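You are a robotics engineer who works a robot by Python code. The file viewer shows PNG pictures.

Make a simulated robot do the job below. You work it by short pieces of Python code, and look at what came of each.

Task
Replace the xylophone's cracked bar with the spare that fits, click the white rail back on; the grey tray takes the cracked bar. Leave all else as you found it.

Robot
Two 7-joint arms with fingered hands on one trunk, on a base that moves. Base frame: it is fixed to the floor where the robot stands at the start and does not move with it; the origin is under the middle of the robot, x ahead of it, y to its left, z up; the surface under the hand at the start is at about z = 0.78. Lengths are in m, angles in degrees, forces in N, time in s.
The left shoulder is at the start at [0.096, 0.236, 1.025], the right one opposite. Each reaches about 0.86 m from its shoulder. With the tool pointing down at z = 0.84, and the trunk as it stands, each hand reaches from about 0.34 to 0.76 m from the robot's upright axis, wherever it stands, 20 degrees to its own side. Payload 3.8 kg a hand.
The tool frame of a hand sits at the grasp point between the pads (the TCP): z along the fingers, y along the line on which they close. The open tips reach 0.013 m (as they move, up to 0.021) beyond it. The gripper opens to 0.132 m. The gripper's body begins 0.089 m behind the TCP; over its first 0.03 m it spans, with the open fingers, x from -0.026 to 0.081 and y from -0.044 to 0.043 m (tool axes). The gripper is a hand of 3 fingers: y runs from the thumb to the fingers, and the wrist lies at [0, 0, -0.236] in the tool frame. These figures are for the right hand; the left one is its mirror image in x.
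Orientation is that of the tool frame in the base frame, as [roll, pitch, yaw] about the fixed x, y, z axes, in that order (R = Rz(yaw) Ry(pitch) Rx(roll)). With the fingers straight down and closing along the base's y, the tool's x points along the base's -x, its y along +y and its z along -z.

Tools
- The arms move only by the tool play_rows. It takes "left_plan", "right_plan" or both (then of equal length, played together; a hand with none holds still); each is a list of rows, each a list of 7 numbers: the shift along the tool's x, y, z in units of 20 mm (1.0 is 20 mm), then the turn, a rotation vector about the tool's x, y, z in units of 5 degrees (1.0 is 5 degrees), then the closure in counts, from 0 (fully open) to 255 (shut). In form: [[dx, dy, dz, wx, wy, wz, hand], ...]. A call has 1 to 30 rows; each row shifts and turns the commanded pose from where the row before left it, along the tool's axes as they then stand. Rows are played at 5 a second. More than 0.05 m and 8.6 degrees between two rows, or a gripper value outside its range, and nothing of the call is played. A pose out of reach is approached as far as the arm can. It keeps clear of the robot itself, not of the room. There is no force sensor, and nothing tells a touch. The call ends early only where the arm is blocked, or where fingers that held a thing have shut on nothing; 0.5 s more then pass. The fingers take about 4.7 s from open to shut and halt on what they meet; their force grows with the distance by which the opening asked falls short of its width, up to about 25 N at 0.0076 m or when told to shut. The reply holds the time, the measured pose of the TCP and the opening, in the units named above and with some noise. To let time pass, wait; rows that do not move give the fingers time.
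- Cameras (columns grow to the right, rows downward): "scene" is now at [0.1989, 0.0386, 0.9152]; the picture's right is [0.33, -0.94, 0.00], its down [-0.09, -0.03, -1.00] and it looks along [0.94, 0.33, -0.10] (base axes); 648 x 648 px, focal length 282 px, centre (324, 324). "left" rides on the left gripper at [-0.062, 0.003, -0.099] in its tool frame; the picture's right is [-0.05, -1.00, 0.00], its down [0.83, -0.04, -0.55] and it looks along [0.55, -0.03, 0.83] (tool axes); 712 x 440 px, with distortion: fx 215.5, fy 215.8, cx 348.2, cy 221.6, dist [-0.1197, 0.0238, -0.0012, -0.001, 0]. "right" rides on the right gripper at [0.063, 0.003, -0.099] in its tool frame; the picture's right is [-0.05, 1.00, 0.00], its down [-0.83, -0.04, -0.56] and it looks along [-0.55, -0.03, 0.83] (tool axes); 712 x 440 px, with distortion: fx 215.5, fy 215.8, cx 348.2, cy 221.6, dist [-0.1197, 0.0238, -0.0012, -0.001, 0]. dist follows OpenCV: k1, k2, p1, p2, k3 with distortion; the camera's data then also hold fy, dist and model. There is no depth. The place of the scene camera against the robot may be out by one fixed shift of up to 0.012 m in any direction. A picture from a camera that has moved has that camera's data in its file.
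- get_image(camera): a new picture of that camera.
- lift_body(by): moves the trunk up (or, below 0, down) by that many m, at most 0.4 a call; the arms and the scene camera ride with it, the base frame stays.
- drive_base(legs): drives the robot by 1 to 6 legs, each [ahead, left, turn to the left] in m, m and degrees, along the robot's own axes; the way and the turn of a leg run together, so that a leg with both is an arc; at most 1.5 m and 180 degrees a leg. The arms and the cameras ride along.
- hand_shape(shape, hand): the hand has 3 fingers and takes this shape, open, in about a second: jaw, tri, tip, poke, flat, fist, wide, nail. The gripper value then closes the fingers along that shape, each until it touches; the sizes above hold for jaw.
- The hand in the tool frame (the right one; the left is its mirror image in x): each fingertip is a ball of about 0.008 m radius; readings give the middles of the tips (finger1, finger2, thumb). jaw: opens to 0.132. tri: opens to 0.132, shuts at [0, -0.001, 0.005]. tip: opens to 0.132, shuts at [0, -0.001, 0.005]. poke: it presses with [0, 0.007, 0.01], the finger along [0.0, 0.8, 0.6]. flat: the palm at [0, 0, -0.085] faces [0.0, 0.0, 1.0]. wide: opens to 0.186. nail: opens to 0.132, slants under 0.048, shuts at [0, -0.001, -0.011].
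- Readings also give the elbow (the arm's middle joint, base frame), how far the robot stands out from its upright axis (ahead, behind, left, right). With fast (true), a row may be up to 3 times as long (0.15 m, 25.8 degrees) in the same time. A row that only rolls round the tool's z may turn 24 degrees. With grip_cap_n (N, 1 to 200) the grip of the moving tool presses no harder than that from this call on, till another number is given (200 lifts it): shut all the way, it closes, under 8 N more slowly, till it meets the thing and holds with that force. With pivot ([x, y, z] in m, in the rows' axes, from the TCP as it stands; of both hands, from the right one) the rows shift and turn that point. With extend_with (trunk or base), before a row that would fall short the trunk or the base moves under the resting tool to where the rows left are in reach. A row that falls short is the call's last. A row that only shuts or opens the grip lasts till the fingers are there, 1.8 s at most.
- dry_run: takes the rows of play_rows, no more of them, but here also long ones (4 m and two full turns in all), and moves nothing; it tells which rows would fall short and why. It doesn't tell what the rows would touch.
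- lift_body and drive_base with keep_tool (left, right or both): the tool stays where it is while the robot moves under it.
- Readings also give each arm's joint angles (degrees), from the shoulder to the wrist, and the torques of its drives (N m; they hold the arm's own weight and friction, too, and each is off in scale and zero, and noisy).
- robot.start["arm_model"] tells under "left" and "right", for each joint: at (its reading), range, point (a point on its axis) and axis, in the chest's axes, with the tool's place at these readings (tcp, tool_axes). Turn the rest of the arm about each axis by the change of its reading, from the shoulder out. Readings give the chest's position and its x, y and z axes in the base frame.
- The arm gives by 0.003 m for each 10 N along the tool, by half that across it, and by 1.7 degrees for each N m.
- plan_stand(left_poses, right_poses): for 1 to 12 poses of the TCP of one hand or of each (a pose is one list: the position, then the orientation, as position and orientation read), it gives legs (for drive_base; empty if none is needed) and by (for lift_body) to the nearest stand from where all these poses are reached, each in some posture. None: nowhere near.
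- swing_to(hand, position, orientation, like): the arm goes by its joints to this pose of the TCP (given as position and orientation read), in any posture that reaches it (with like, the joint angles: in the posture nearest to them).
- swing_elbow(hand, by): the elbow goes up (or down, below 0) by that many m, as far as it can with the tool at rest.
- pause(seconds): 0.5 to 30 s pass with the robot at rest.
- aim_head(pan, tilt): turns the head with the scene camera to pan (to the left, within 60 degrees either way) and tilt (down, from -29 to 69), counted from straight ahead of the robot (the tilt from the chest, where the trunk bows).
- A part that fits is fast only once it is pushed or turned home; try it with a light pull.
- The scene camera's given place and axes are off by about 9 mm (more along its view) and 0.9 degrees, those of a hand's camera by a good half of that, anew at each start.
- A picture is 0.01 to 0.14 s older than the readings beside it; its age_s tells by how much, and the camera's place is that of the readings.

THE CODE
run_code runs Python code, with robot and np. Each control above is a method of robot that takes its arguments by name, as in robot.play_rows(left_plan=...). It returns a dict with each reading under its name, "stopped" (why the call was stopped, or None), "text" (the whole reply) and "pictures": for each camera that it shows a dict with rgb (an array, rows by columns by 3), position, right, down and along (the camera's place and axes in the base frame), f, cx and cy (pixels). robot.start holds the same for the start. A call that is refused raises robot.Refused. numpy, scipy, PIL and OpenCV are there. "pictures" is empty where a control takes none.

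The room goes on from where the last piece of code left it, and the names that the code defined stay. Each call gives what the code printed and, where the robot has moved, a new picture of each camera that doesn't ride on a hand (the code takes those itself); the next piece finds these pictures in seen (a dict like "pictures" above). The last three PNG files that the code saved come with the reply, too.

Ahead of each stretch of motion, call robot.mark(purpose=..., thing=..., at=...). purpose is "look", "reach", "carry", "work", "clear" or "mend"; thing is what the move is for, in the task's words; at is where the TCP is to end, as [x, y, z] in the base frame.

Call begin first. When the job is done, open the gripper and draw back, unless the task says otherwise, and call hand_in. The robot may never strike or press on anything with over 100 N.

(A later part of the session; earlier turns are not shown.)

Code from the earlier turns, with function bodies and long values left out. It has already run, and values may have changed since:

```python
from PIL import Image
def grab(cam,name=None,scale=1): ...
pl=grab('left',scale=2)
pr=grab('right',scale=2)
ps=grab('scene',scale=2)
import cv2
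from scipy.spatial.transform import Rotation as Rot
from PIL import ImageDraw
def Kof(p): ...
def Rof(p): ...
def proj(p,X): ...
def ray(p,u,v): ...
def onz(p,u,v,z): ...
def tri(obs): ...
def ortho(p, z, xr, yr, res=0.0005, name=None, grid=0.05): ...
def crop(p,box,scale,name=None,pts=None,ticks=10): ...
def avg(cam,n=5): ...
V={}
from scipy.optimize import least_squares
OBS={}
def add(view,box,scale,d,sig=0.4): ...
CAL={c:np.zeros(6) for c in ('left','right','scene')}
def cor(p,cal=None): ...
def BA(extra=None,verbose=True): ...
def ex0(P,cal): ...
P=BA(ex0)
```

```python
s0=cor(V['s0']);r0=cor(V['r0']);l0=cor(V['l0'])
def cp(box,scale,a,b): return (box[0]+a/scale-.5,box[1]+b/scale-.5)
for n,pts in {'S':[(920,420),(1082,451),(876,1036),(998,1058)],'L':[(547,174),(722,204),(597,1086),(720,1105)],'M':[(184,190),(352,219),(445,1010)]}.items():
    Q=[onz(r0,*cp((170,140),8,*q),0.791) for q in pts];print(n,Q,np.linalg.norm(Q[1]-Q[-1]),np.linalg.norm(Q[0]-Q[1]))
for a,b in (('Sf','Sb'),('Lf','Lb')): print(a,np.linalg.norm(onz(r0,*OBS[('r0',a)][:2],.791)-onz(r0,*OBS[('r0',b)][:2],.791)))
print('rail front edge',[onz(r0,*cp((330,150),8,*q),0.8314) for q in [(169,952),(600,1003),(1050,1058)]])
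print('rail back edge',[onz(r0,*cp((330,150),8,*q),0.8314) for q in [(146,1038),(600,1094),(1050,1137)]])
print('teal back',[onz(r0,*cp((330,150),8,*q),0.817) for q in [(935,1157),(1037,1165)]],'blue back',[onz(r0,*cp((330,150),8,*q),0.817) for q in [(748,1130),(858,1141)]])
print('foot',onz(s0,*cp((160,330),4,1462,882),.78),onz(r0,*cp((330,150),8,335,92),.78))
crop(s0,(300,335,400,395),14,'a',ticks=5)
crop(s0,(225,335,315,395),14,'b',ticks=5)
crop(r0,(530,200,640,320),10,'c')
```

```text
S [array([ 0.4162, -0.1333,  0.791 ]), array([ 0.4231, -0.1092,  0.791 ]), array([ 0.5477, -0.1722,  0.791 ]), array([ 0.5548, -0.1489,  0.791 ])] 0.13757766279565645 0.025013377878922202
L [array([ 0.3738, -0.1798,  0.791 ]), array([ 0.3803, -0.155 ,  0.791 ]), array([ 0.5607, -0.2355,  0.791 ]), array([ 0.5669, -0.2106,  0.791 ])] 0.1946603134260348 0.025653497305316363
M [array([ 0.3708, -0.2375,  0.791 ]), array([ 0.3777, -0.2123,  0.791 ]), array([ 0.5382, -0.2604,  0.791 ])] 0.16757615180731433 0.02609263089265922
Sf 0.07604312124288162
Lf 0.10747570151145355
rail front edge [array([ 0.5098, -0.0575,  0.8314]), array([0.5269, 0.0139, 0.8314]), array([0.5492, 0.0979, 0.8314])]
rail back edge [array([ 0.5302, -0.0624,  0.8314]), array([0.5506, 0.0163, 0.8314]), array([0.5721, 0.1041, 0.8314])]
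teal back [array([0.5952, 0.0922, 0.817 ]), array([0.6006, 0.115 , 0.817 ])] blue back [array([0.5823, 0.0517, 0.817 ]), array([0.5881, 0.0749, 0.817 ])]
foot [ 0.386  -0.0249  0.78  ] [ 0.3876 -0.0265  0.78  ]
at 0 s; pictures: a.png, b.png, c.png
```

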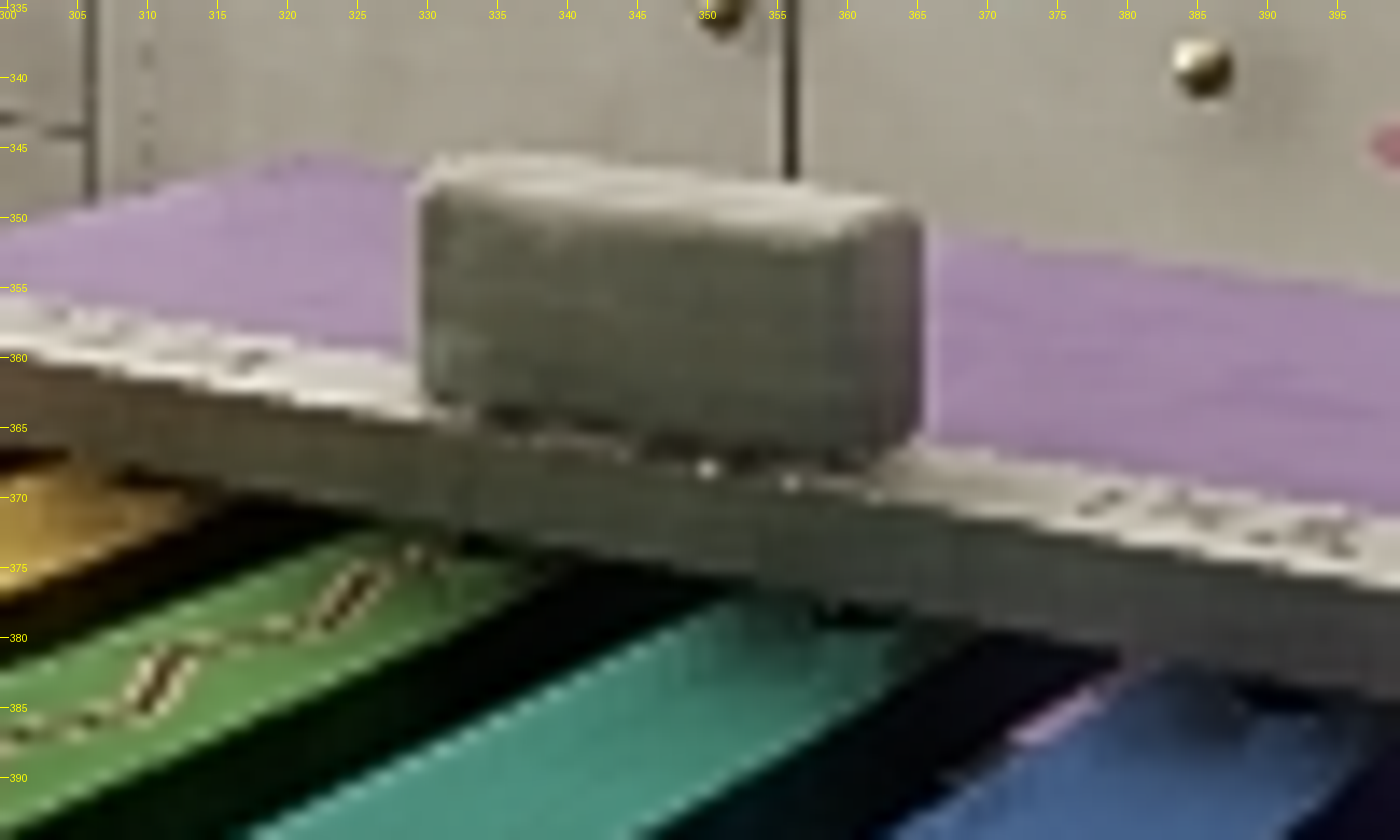

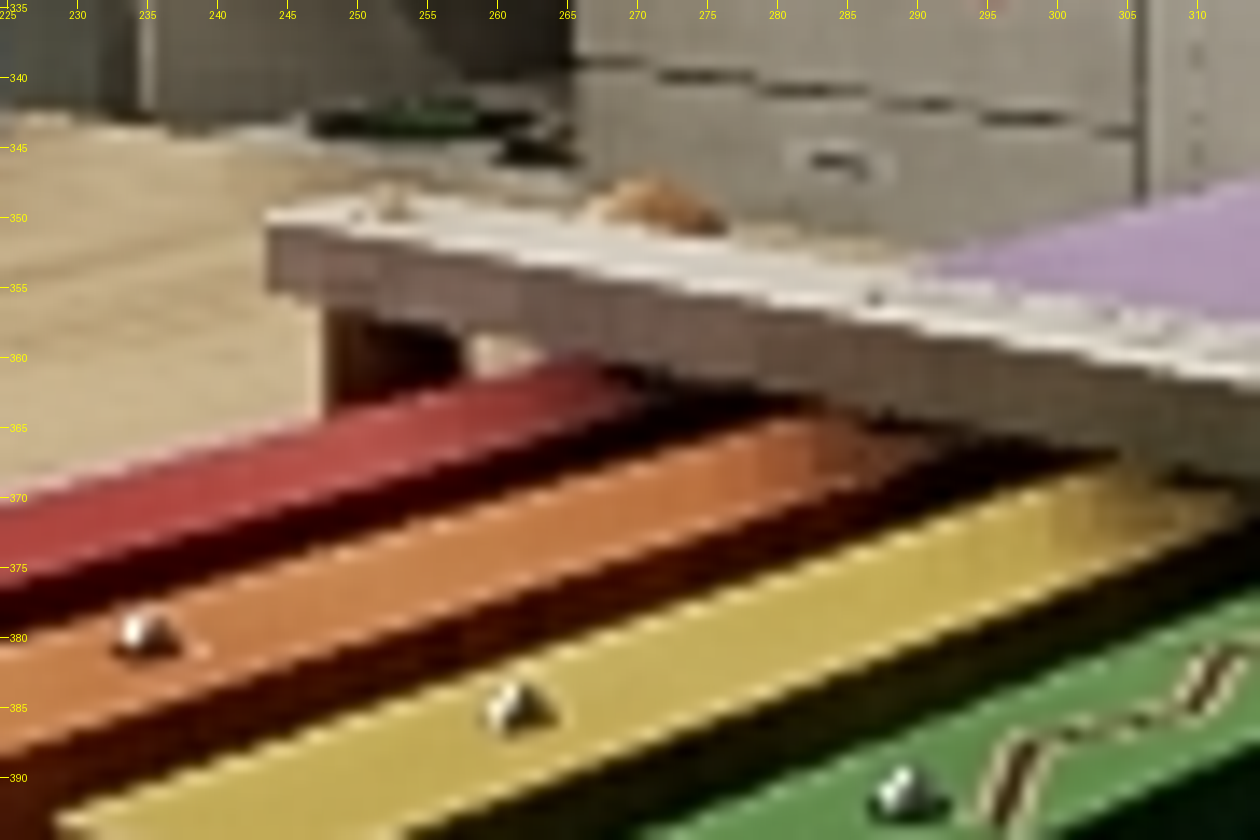

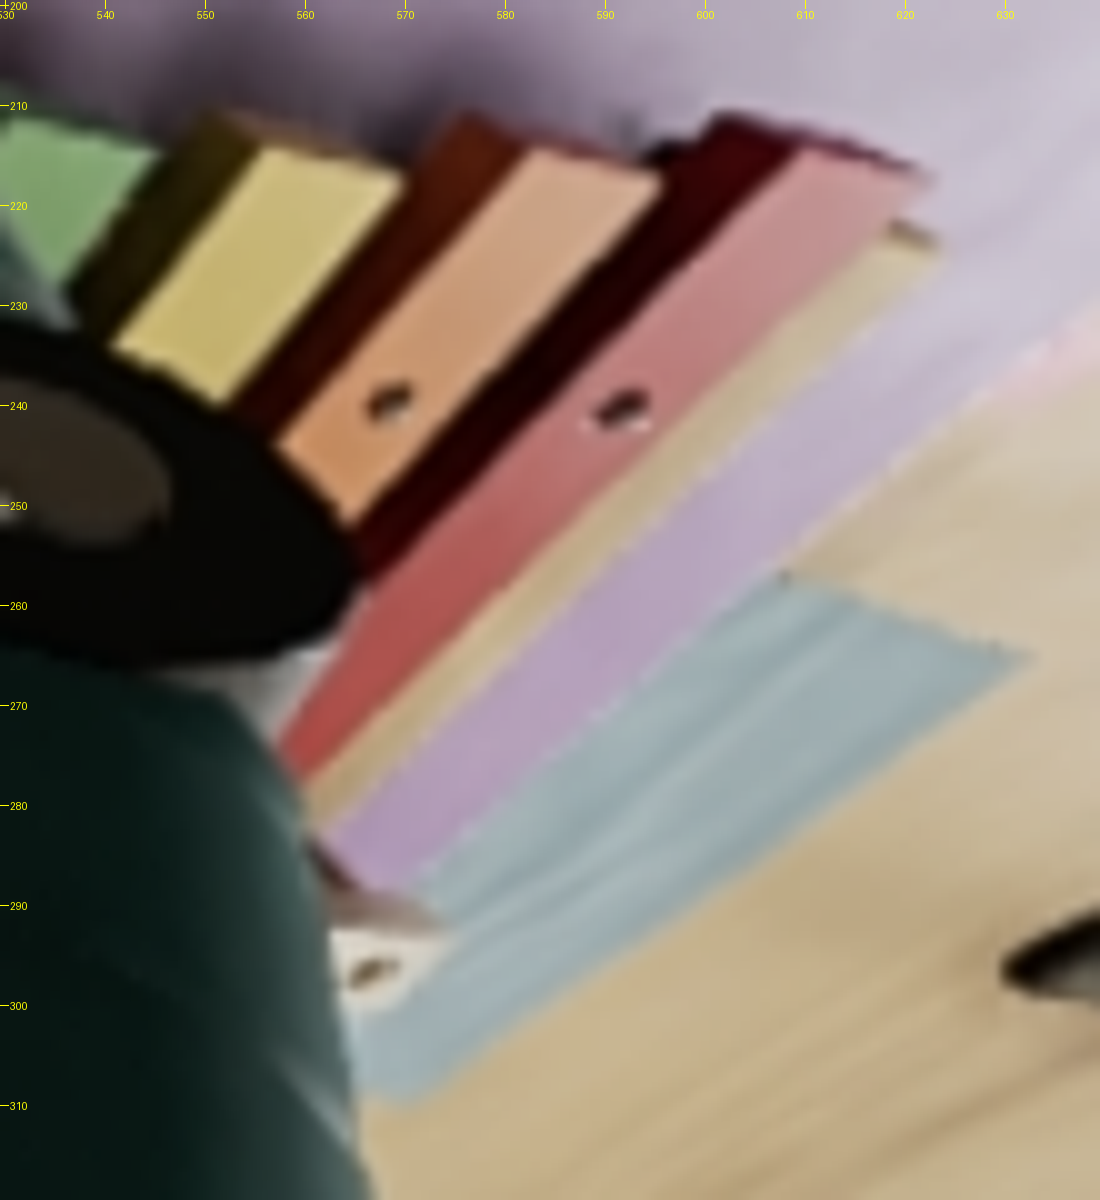

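```python
add('r0',(530,200),10,{'dL':(372,972),'rfL':(458,932),'h0':(622,409),'h1':(390,402),'fl3':(160,152),'fr2':(263,147),'fl2':(405,180),'fr1':(535,147),'fl1':(665,180),'fr0':(806,147),'fl0':(928,179)})
add('s0',(225,335),14,{'dL':(390,214),'rfL':(266,221)})
def ex0(P,cal):
    z=np.array([P[k][2] for k in P if k[:2] in('fl','fr')])
    z2=np.array([P[k][2] for k in P if k in('dL','dR','rfL','rfR','rbR','rbL')])
    return np.r_[(z-z.mean())/0.0003,(z2-z2.mean())/0.0004]
P=BA(ex0,False)
print(CAL)
for k in ('dL','dR','rfL','rfR','h3','fl3','fr3','Mf'):print(k,P[k])
d=P['dL']-P['dR'];print(np.linalg.norm(d),np.degrees(np.arctan2(d[0],d[1])),(P['dL']+P['dR'])/2)
s0=cor(V['s0']);r0=cor(V['r0']);l0=cor(V['l0'])
e=d/np.linalg.norm(d);n=np.array([e[1],-e[0],0]);mid=(P['dL']+P['dR'])/2
def onplane(p,u,v,o,n):
    dd=ray(p,u,v);c=p['position'];return c+dd*((o-c)@n)/(dd@n)
for q in [(420,190),(420,405),(855,235),(860,470)]:
    X=onplane(s0,*cp((300,335),14,*q),mid-0.008*n,n);print(X,(X-mid)@e)
for q in [(925,215),(925,435)]:
    X=onplane(s0,*cp((300,335),14,*q),mid+0.008*n,n);print(X,(X-mid)@e)
for q in [(1466,272),(1464,311)]:
    print('rail th',onplane(s0,*cp((160,330),4,*q),mid-0.011*n,n))
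for q in [(1216,462),(1215,519)]:
    print('bar th',onplane(s0,*cp((160,330),4,*q),P['fr7'],n))
print('green edge',[onz(l0,*cp((360,0),4,*q),0.817) for q in [(568,459),(832,20)]])
print(robot.start['text'])
```

```text
{'left': array([-0.0005,  0.0035, -0.0021, -0.0016,  0.0072,  0.0046]), 'right': array([ 0.0004, -0.003 ,  0.0053,  0.002 , -0.0023,  0.0027]), 'scene': array([ 0.0075, -0.0104,  0.0054, -0.004 , -0.0052, -0.0048])}
dL [0.6113 0.307  0.8322]
dR [ 0.5211 -0.0484  0.8319]
rfL [0.6021 0.3181 0.8322]
rfR [ 0.5083 -0.0577  0.832 ]
h3 [0.4821 0.1723 0.818 ]
fl3 [0.449  0.1928 0.817 ]
fr3 [0.4435 0.1688 0.8174]
Mf [ 0.4097 -0.2355  0.7914]
0.36665203262080315 14.23376329451194 [0.5662 0.1293 0.832 ]
[0.5638 0.1527 0.8543] 0.0220569223605533
[0.5638 0.1525 0.8332] 0.021884226842009143
[0.5524 0.1076 0.8553] -0.024443274033677905
[0.5522 0.1067 0.8338] -0.025372564990716016
[0.5681 0.1044 0.8545] -0.023717144552569097
[0.568  0.1039 0.8336] -0.02417148567913492
rail th [ 0.5074 -0.0575  0.8322]
rail th [ 0.5074 -0.0577  0.8229]
bar th [0.4257 0.0033 0.8172]
bar th [0.4256 0.0029 0.8064]
green edge [array([0.4434, 0.1677, 0.817 ]), array([0.5584, 0.1381, 0.817 ])]
time: 0.0
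left_position: [0.4011, 0.3756, 1.0164]
left_orientation: [-180.0, 0.0, -180.0]
left_grip_width: 0.1321
left_shape: jaw
left_fingertips: [[-0.012, 0.0742, 0.0052], [0.0125, 0.0738, 0.0045], [-0.0002, -0.0757, 0.0046]]
left_joint angles: [95.1, 103.5, -29.1, 110.1, -64.1, 115.2, -47.7]
left_joint torques: [6.8, 7.92, 6.59, -1.8, -0.02, 0.16, -0.22]
left_elbow: [0.1885, 0.5341, 1.1191]
right_position: [0.3691, -0.0519, 0.9336]
right_orientation: [180.0, 0.1, -180.0]
right_grip_width: 0.1316
right_shape: jaw
right_fingertips: [[0.012, 0.074, 0.0047], [-0.0122, 0.0739, 0.0052], [-0.0001, -0.0749, 0.0037]]
right_joint angles: [115.8, 46.9, -48.2, 121.9, 106.2, -110.7, 14.1]
right_joint torques: [14.63, 3.73, 3.36, -2.05, -0.14, -0.01, 0.14]
right_elbow: [0.4072, -0.3256, 1.0558]
trunk travel left (down, up): [-0.328, 0.154]
robot x, y, heading: [0.0022, -0.0023, -0.3]
stands out: [0.487, 0.283, 0.603, 0.394]
chest position: [0.051, -0.0009, 1.028]
chest axes: [[0.8596, 0.0, -0.511], [0.0, 1.0, 0.0], [0.511, 0.0, 0.8596]]
head pan, tilt: [19.3, 5.6]
at 0 s; pictures: none, as the robot has not moved
```

```python
from scipy.interpolate import CubicSpline
from scipy.spatial.transform import Slerp
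R0=np.diag([-1.,1,-1])
def Rz(a): return Rot.from_euler('z',a,degrees=True).as_matrix()
def Rdown(a): return Rz(a)@R0
def Rm(o): return Rot.from_euler('xyz',o,degrees=True).as_matrix()
CMD={h:[np.array(robot.start[h+'_position']),R0.copy(),0.] for h in('left','right')}
LAST=dict(robot.start)
def cnt(w): return float(np.clip(255*(1-w/0.132),0,255))
def ease(t): return 0.5-0.5*np.cos(np.pi*t)
def bez(pts,t):
    pts=[np.array(q,float) for q in pts]
    while len(pts)>1: pts=[a*(1-t)+b*t for a,b in zip(pts[:-1],pts[1:])]
    return pts[0]
def path(h,p,R=None,g=None,n=10,via=(),start=None,rspan=(0,1),gspan=(0,1),lin=False):
    p0,Ra,g0=start or CMD[h];R=Ra if R is None else R;g=g0 if g is None else g
    ts=np.linspace(0,1,400);C=np.array([bez([p0,*via,p],t) for t in ts])
    L=np.r_[0,np.cumsum(np.linalg.norm(np.diff(C,axis=0),axis=1))]+ts*1e-9
    w=Rot.from_matrix(Ra.T@R).as_rotvec();out=[]
    for i in range(1,n+1):
        t=i/n;s=t if lin else ease(t)
        q=np.array([np.interp(s*L[-1],L,C[:,k]) for k in range(3)])
        sr=ease(np.clip((t-rspan[0])/(rspan[1]-rspan[0]),0,1));sg=np.clip((t-gspan[0])/(gspan[1]-gspan[0]),0,1)
        out.append([q,Ra@Rot.from_rotvec(w*sr).as_matrix(),g0+(g-g0)*sg])
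    return out
def rows(h,poses,start=None):
    p,R,_=start or CMD[h];out=[]
    for q,Q,g in poses:
        out.append([*(R.T@(q-p)/0.02).tolist(),*(np.degrees(Rot.from_matrix(R.T@Q).as_rotvec())/5).tolist(),float(g)]);p,R=q,Q
    return out
def report(r,hs=('left','right')):
    print('t',r['time'],'stopped',r['stopped'],'chest',r.get('chest position'),'base',r.get('robot x, y, heading'))
    for h in hs:
        p=np.array(r[h+'_position']);R=Rm(r[h+'_orientation'])
        print(h,p,r[h+'_orientation'],'err mm',np.round((p-CMD[h][0])*1e3,1),'deg',np.round(np.degrees(Rot.from_matrix(R@CMD[h][1].T).as_rotvec()),2),'w',r[h+'_grip_width'])
        print('   tips',r[h+'_fingertips'],'\n   q',r[h+'_joint angles'],'tau',r[h+'_joint torques'],'elbow',r[h+'_elbow'])
LOG=[]
def play(left=None,right=None,**kw):
    global LAST
    a={};d={'left':left,'right':right}
    for h in d:
        if d[h] is not None:a[h+'_plan']=rows(h,d[h])
    r=robot.play_rows(**a,**kw)
    for h in d:
        if d[h] is not None:CMD[h]=[d[h][-1][0].copy(),d[h][-1][1].copy(),d[h][-1][2]]
    LAST=r;LOG.append({k:v for k,v in r.items() if k!='pictures'})
    report(r,[h for h in d if d[h] is not None])
    if r['stopped']:print(r['text'])
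    return r
def dry(left=None,right=None):
    a={h+'_plan':rows(h,x) for h,x in(('left',left),('right',right)) if x is not None}
    print(robot.dry_run(**a)['text'])
AL=75.7
T=lambda p,a,g=0:[np.array(p,float),Rdown(a),g]
dry(left=path('left',[0.566,0.129,0.90],Rdown(AL),cnt(.045),18,via=[(0.56,0.14,1.0)])+[T([.566,.129,.847],AL),T([.566,.129,.9],AL),T([.64,.47,.92],AL)])
dry(right=[T([.526,.161,.88],-14.3),T([.526,.161,.818],-14.3),T([.526,.161,.88],-14.3),T([.42,-.42,.88],-14.3),T([.42,-.42,.80],-14.3),T([.42,-.42,.88],-14.3),T([.455,-.25,.88],-16.5),T([.455,-.25,.795],-16.5)])
crop(s0,(420,140,560,320),6,'a')
ortho(r0,0.80,(0.2,0.7),(-0.7,-0.1),0.0006,'b')
```

```text
every row is in reach
left fingertips at the last pose, as now bent (base frame): [[0.57, 0.501, 0.914], [0.564, 0.478, 0.914], [0.712, 0.452, 0.915]]
every row is in reach
right fingertips at the last pose, as now bent (base frame): [[0.464, -0.176, 0.79], [0.487, -0.183, 0.79], [0.433, -0.322, 0.791]]
at 0 s; pictures: scene, a.png, b.png
```

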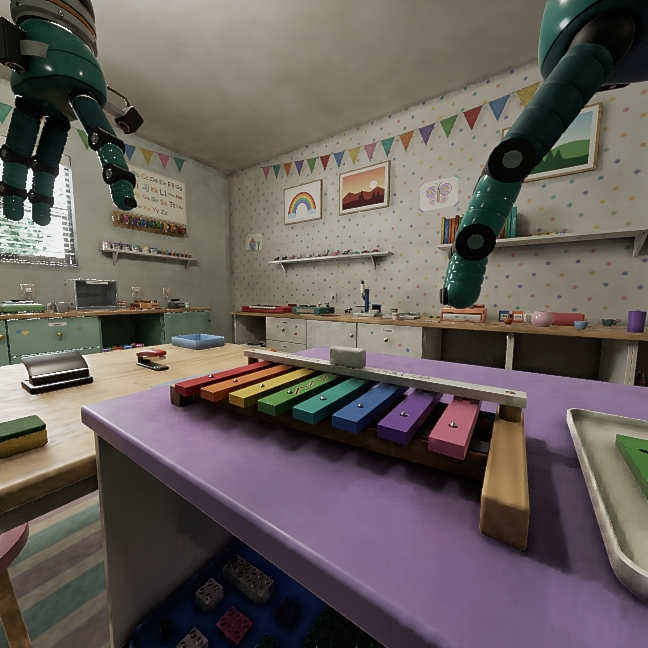

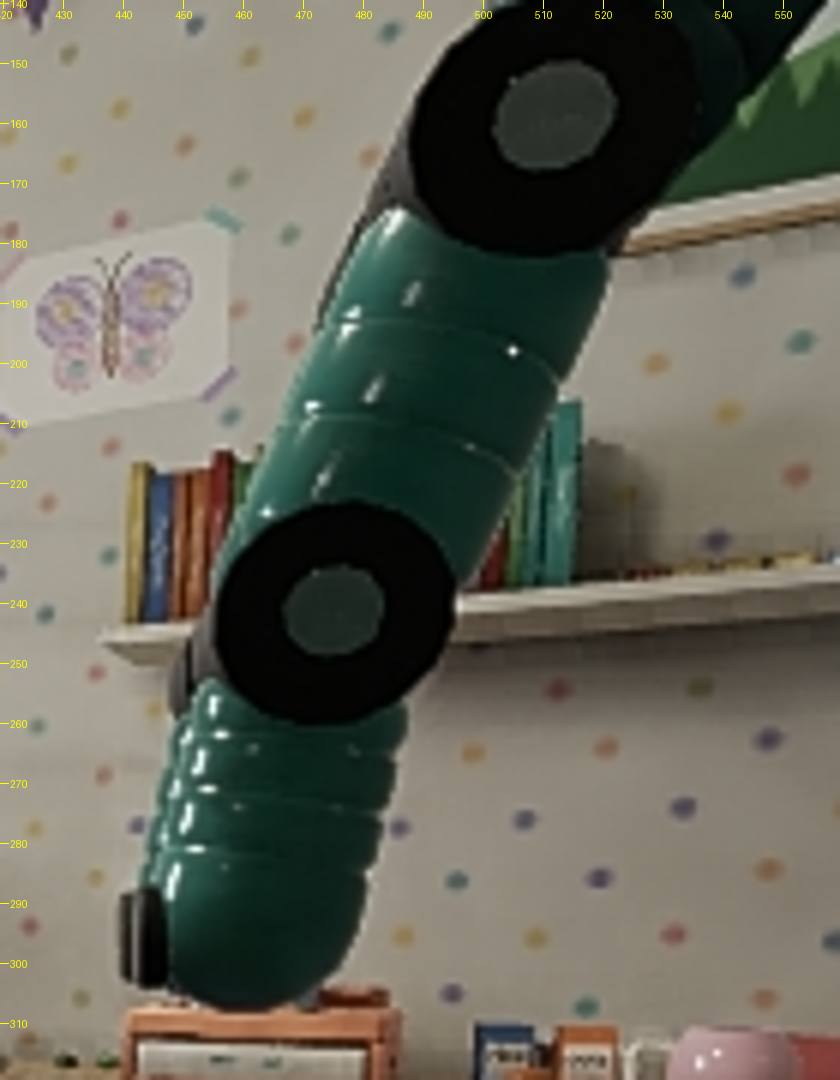

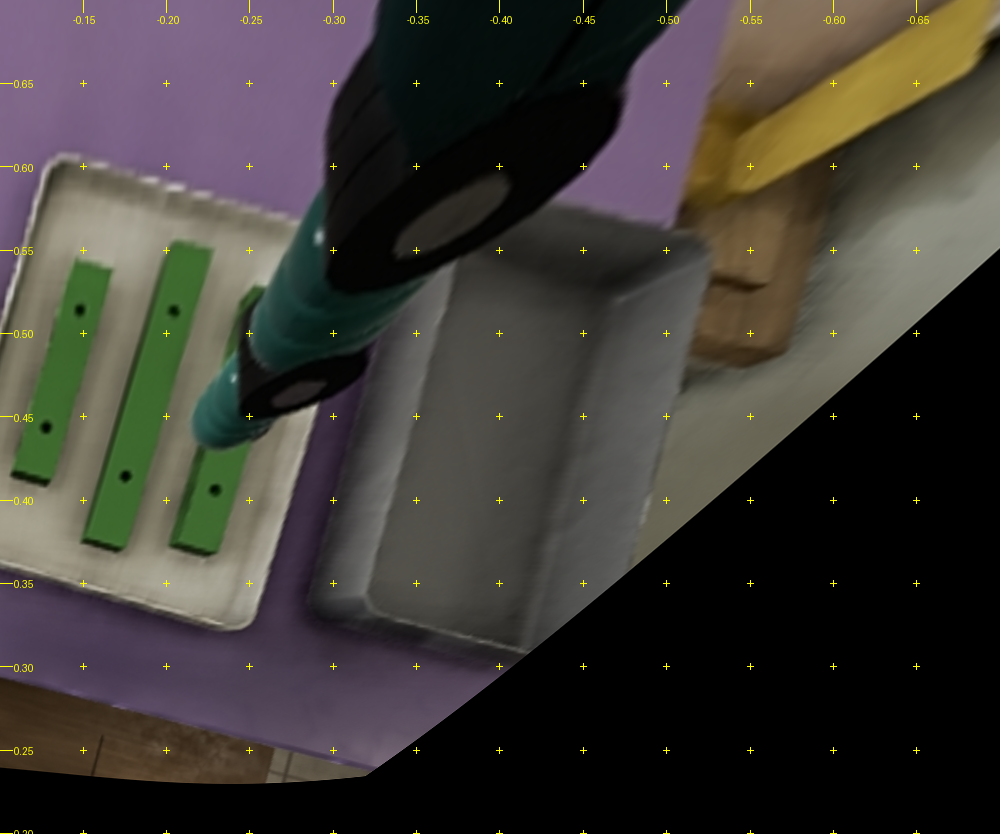

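```python
robot.mark(purpose='reach',thing='white rail',at=[0.566,0.129,0.848])
r=play(left=path('left',[0.566,0.129,0.888],Rdown(AL),cnt(.042),19,via=[(0.566,0.129,0.99)],rspan=(0,.9),gspan=(0,.9)))
def snap(tag,cams=('left','right','scene')):
    for c in cams:
        V[c[0]+tag]=avg(c);V[c[0]+tag]['state']={k:v for k,v in LAST.items() if k not in('pictures','text')}
def full(v,name,scale=2):
    p=V[v];h,w=p['rgb'].shape[:2];crop(p,(0,0,w,h),scale,name,ticks=50)
snap('1')
full('l1','a');full('r1','b');crop(V['s1'],(230,250,450,430),6,'c')
print(V['s1']['position'],V['s0']['position'],V['s1']['along'],V['s0']['along'])
```

```text
t 4.2 stopped None chest [0.051, -0.0009, 1.0282] base [0.0022, -0.0023, -0.3]
left [0.5648 0.1297 0.8871] [179.9, 0.0, -104.5] err mm [-1.2  0.7 -0.9] deg [ 0.02  0.1  -0.2 ] w 0.043
   tips [[-0.0126, 0.029, 0.0054], [0.0123, 0.0289, 0.0047], [0.0003, -0.0299, 0.0037]] 
   q [121.0, 57.0, -71.8, 88.0, -81.5, 96.5, 44.5] tau [15.6, 5.05, 7.74, -0.59, 0.0, 0.1, -0.14] elbow [0.3872, 0.3672, 1.0857]
[0.1989 0.0386 0.9155] [0.1989 0.0386 0.9152] [ 0.9392  0.3294 -0.0969] [ 0.9392  0.3294 -0.0969]
at 4 s; pictures: scene, a.png, b.png, c.png
```

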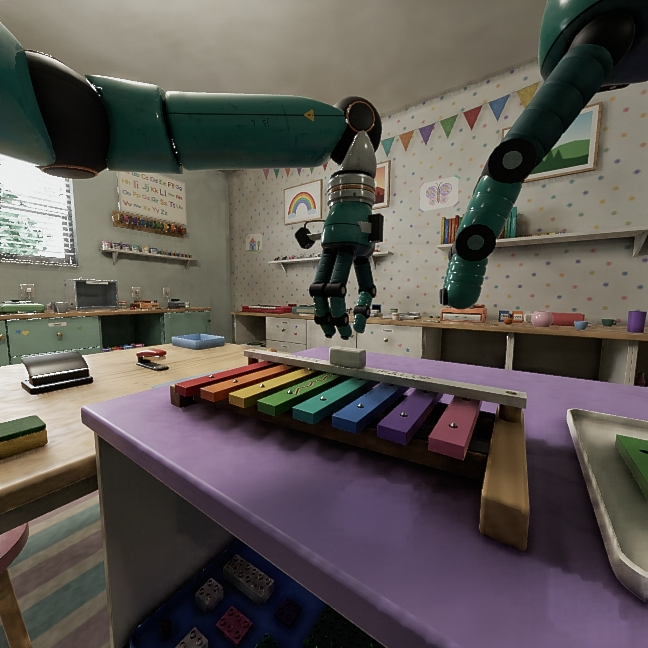

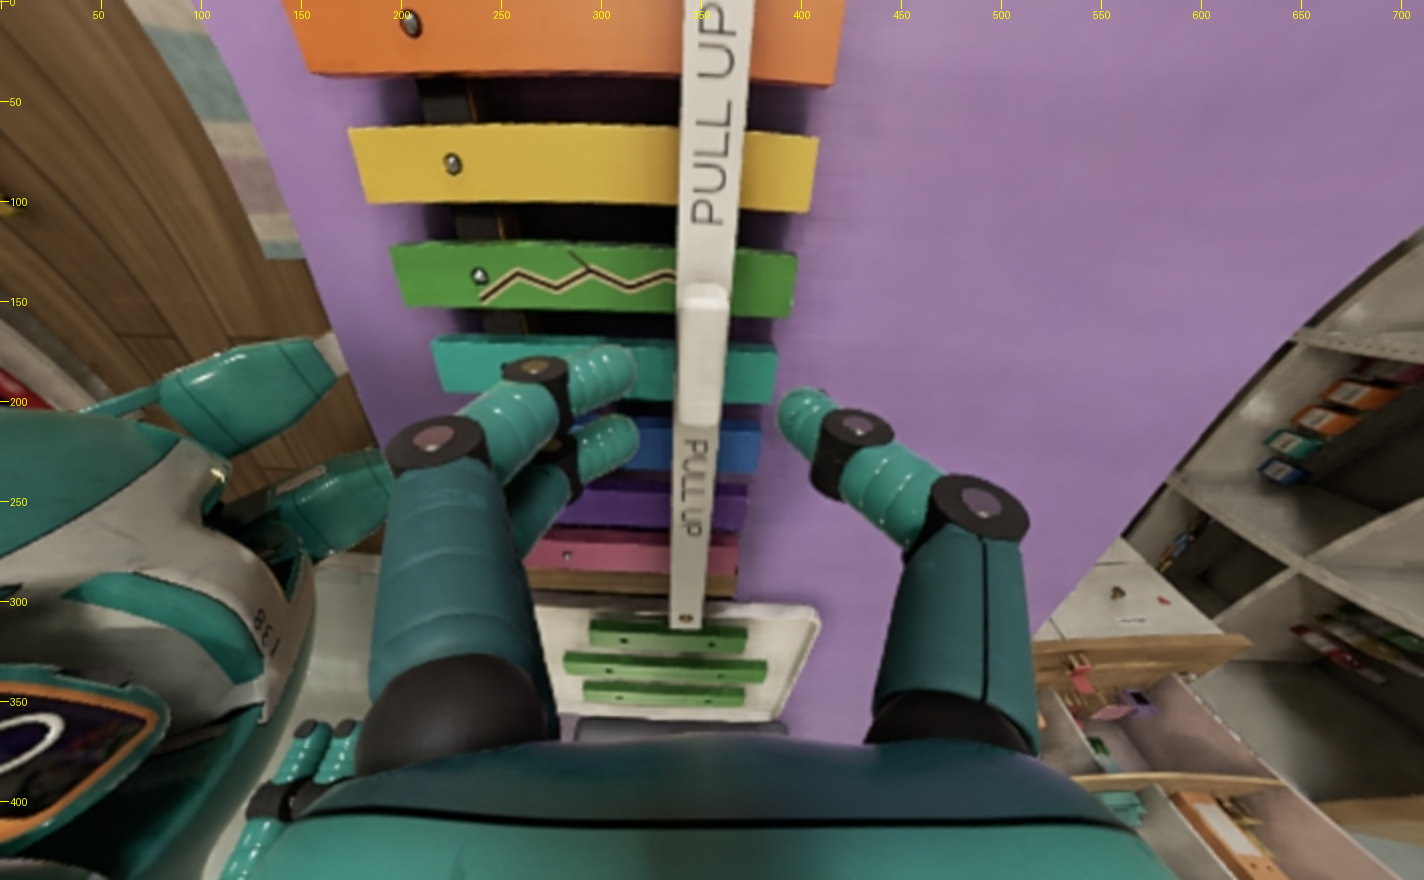

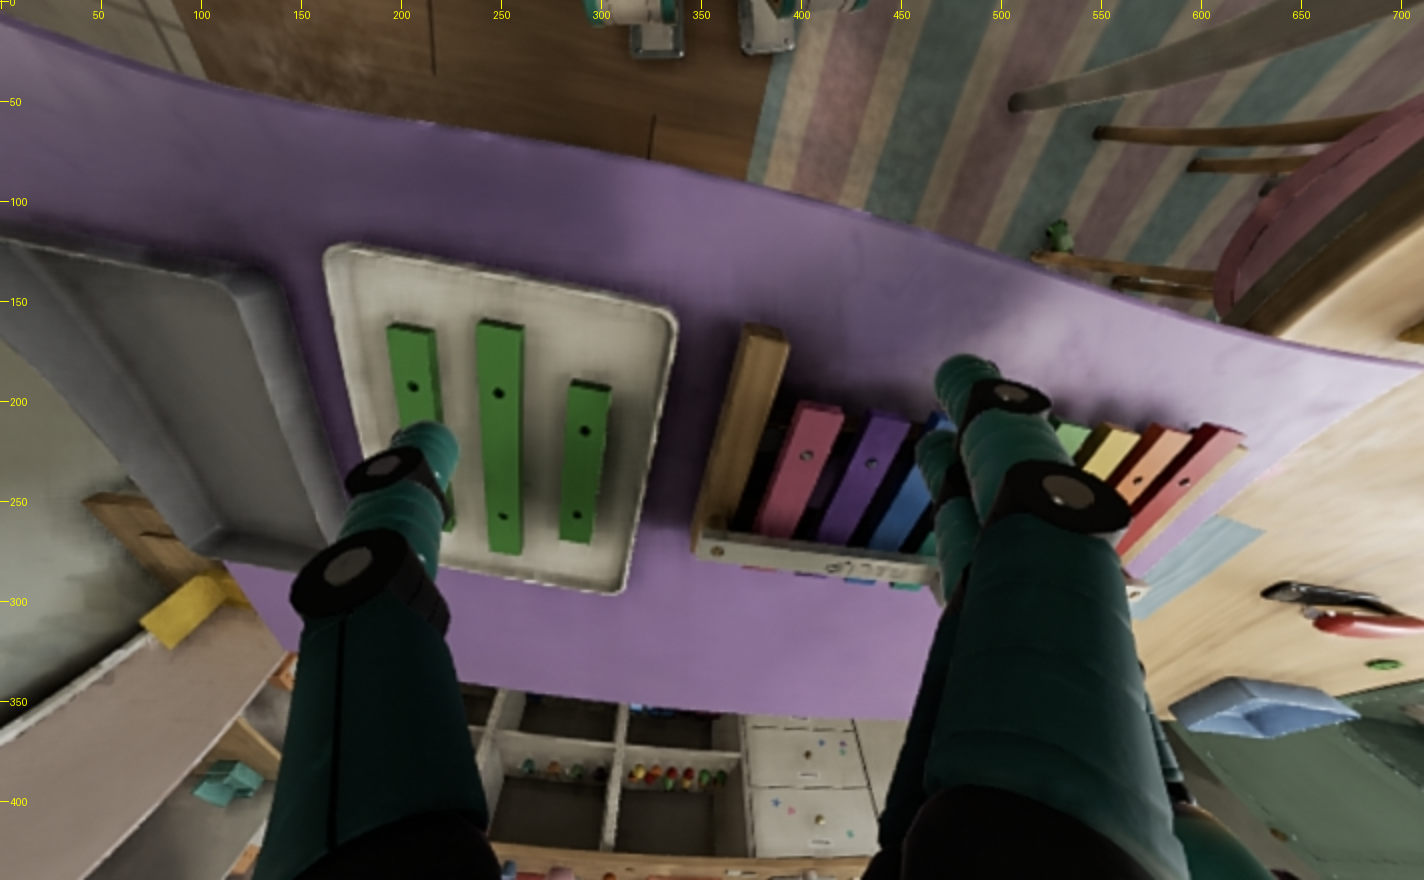

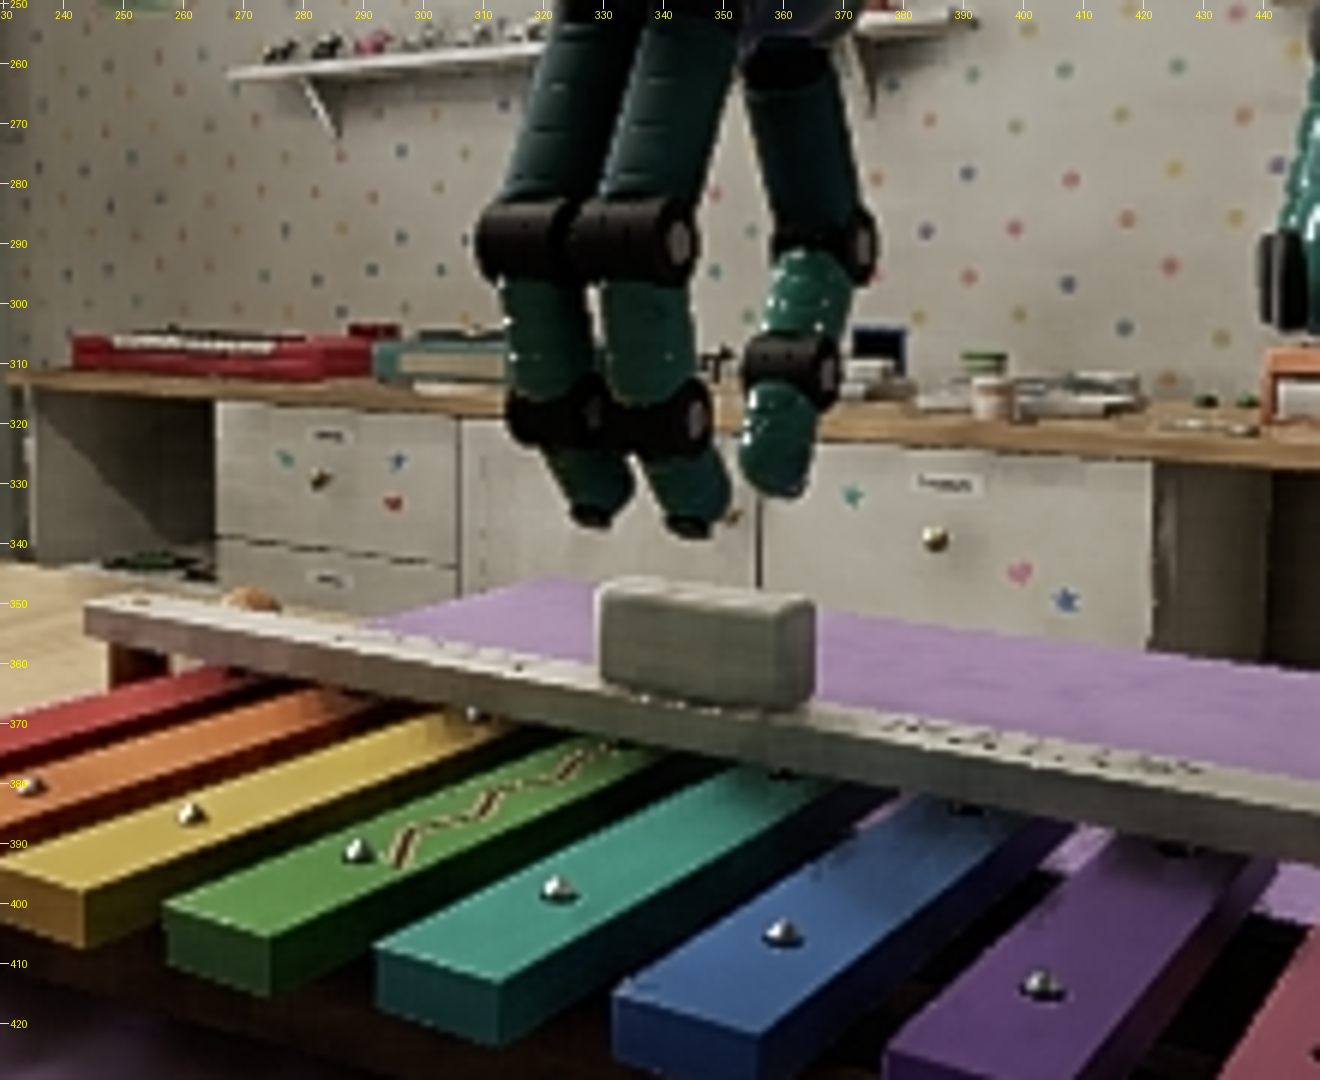

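```python
crop(V['l1'],(140,0,290,210),6,'a')
crop(V['l1'],(290,0,440,240),6,'b')
crop(V['l1'],(265,230,415,370),9,'c')
```

```text
at 4 s; pictures: a.png, b.png, c.png
```

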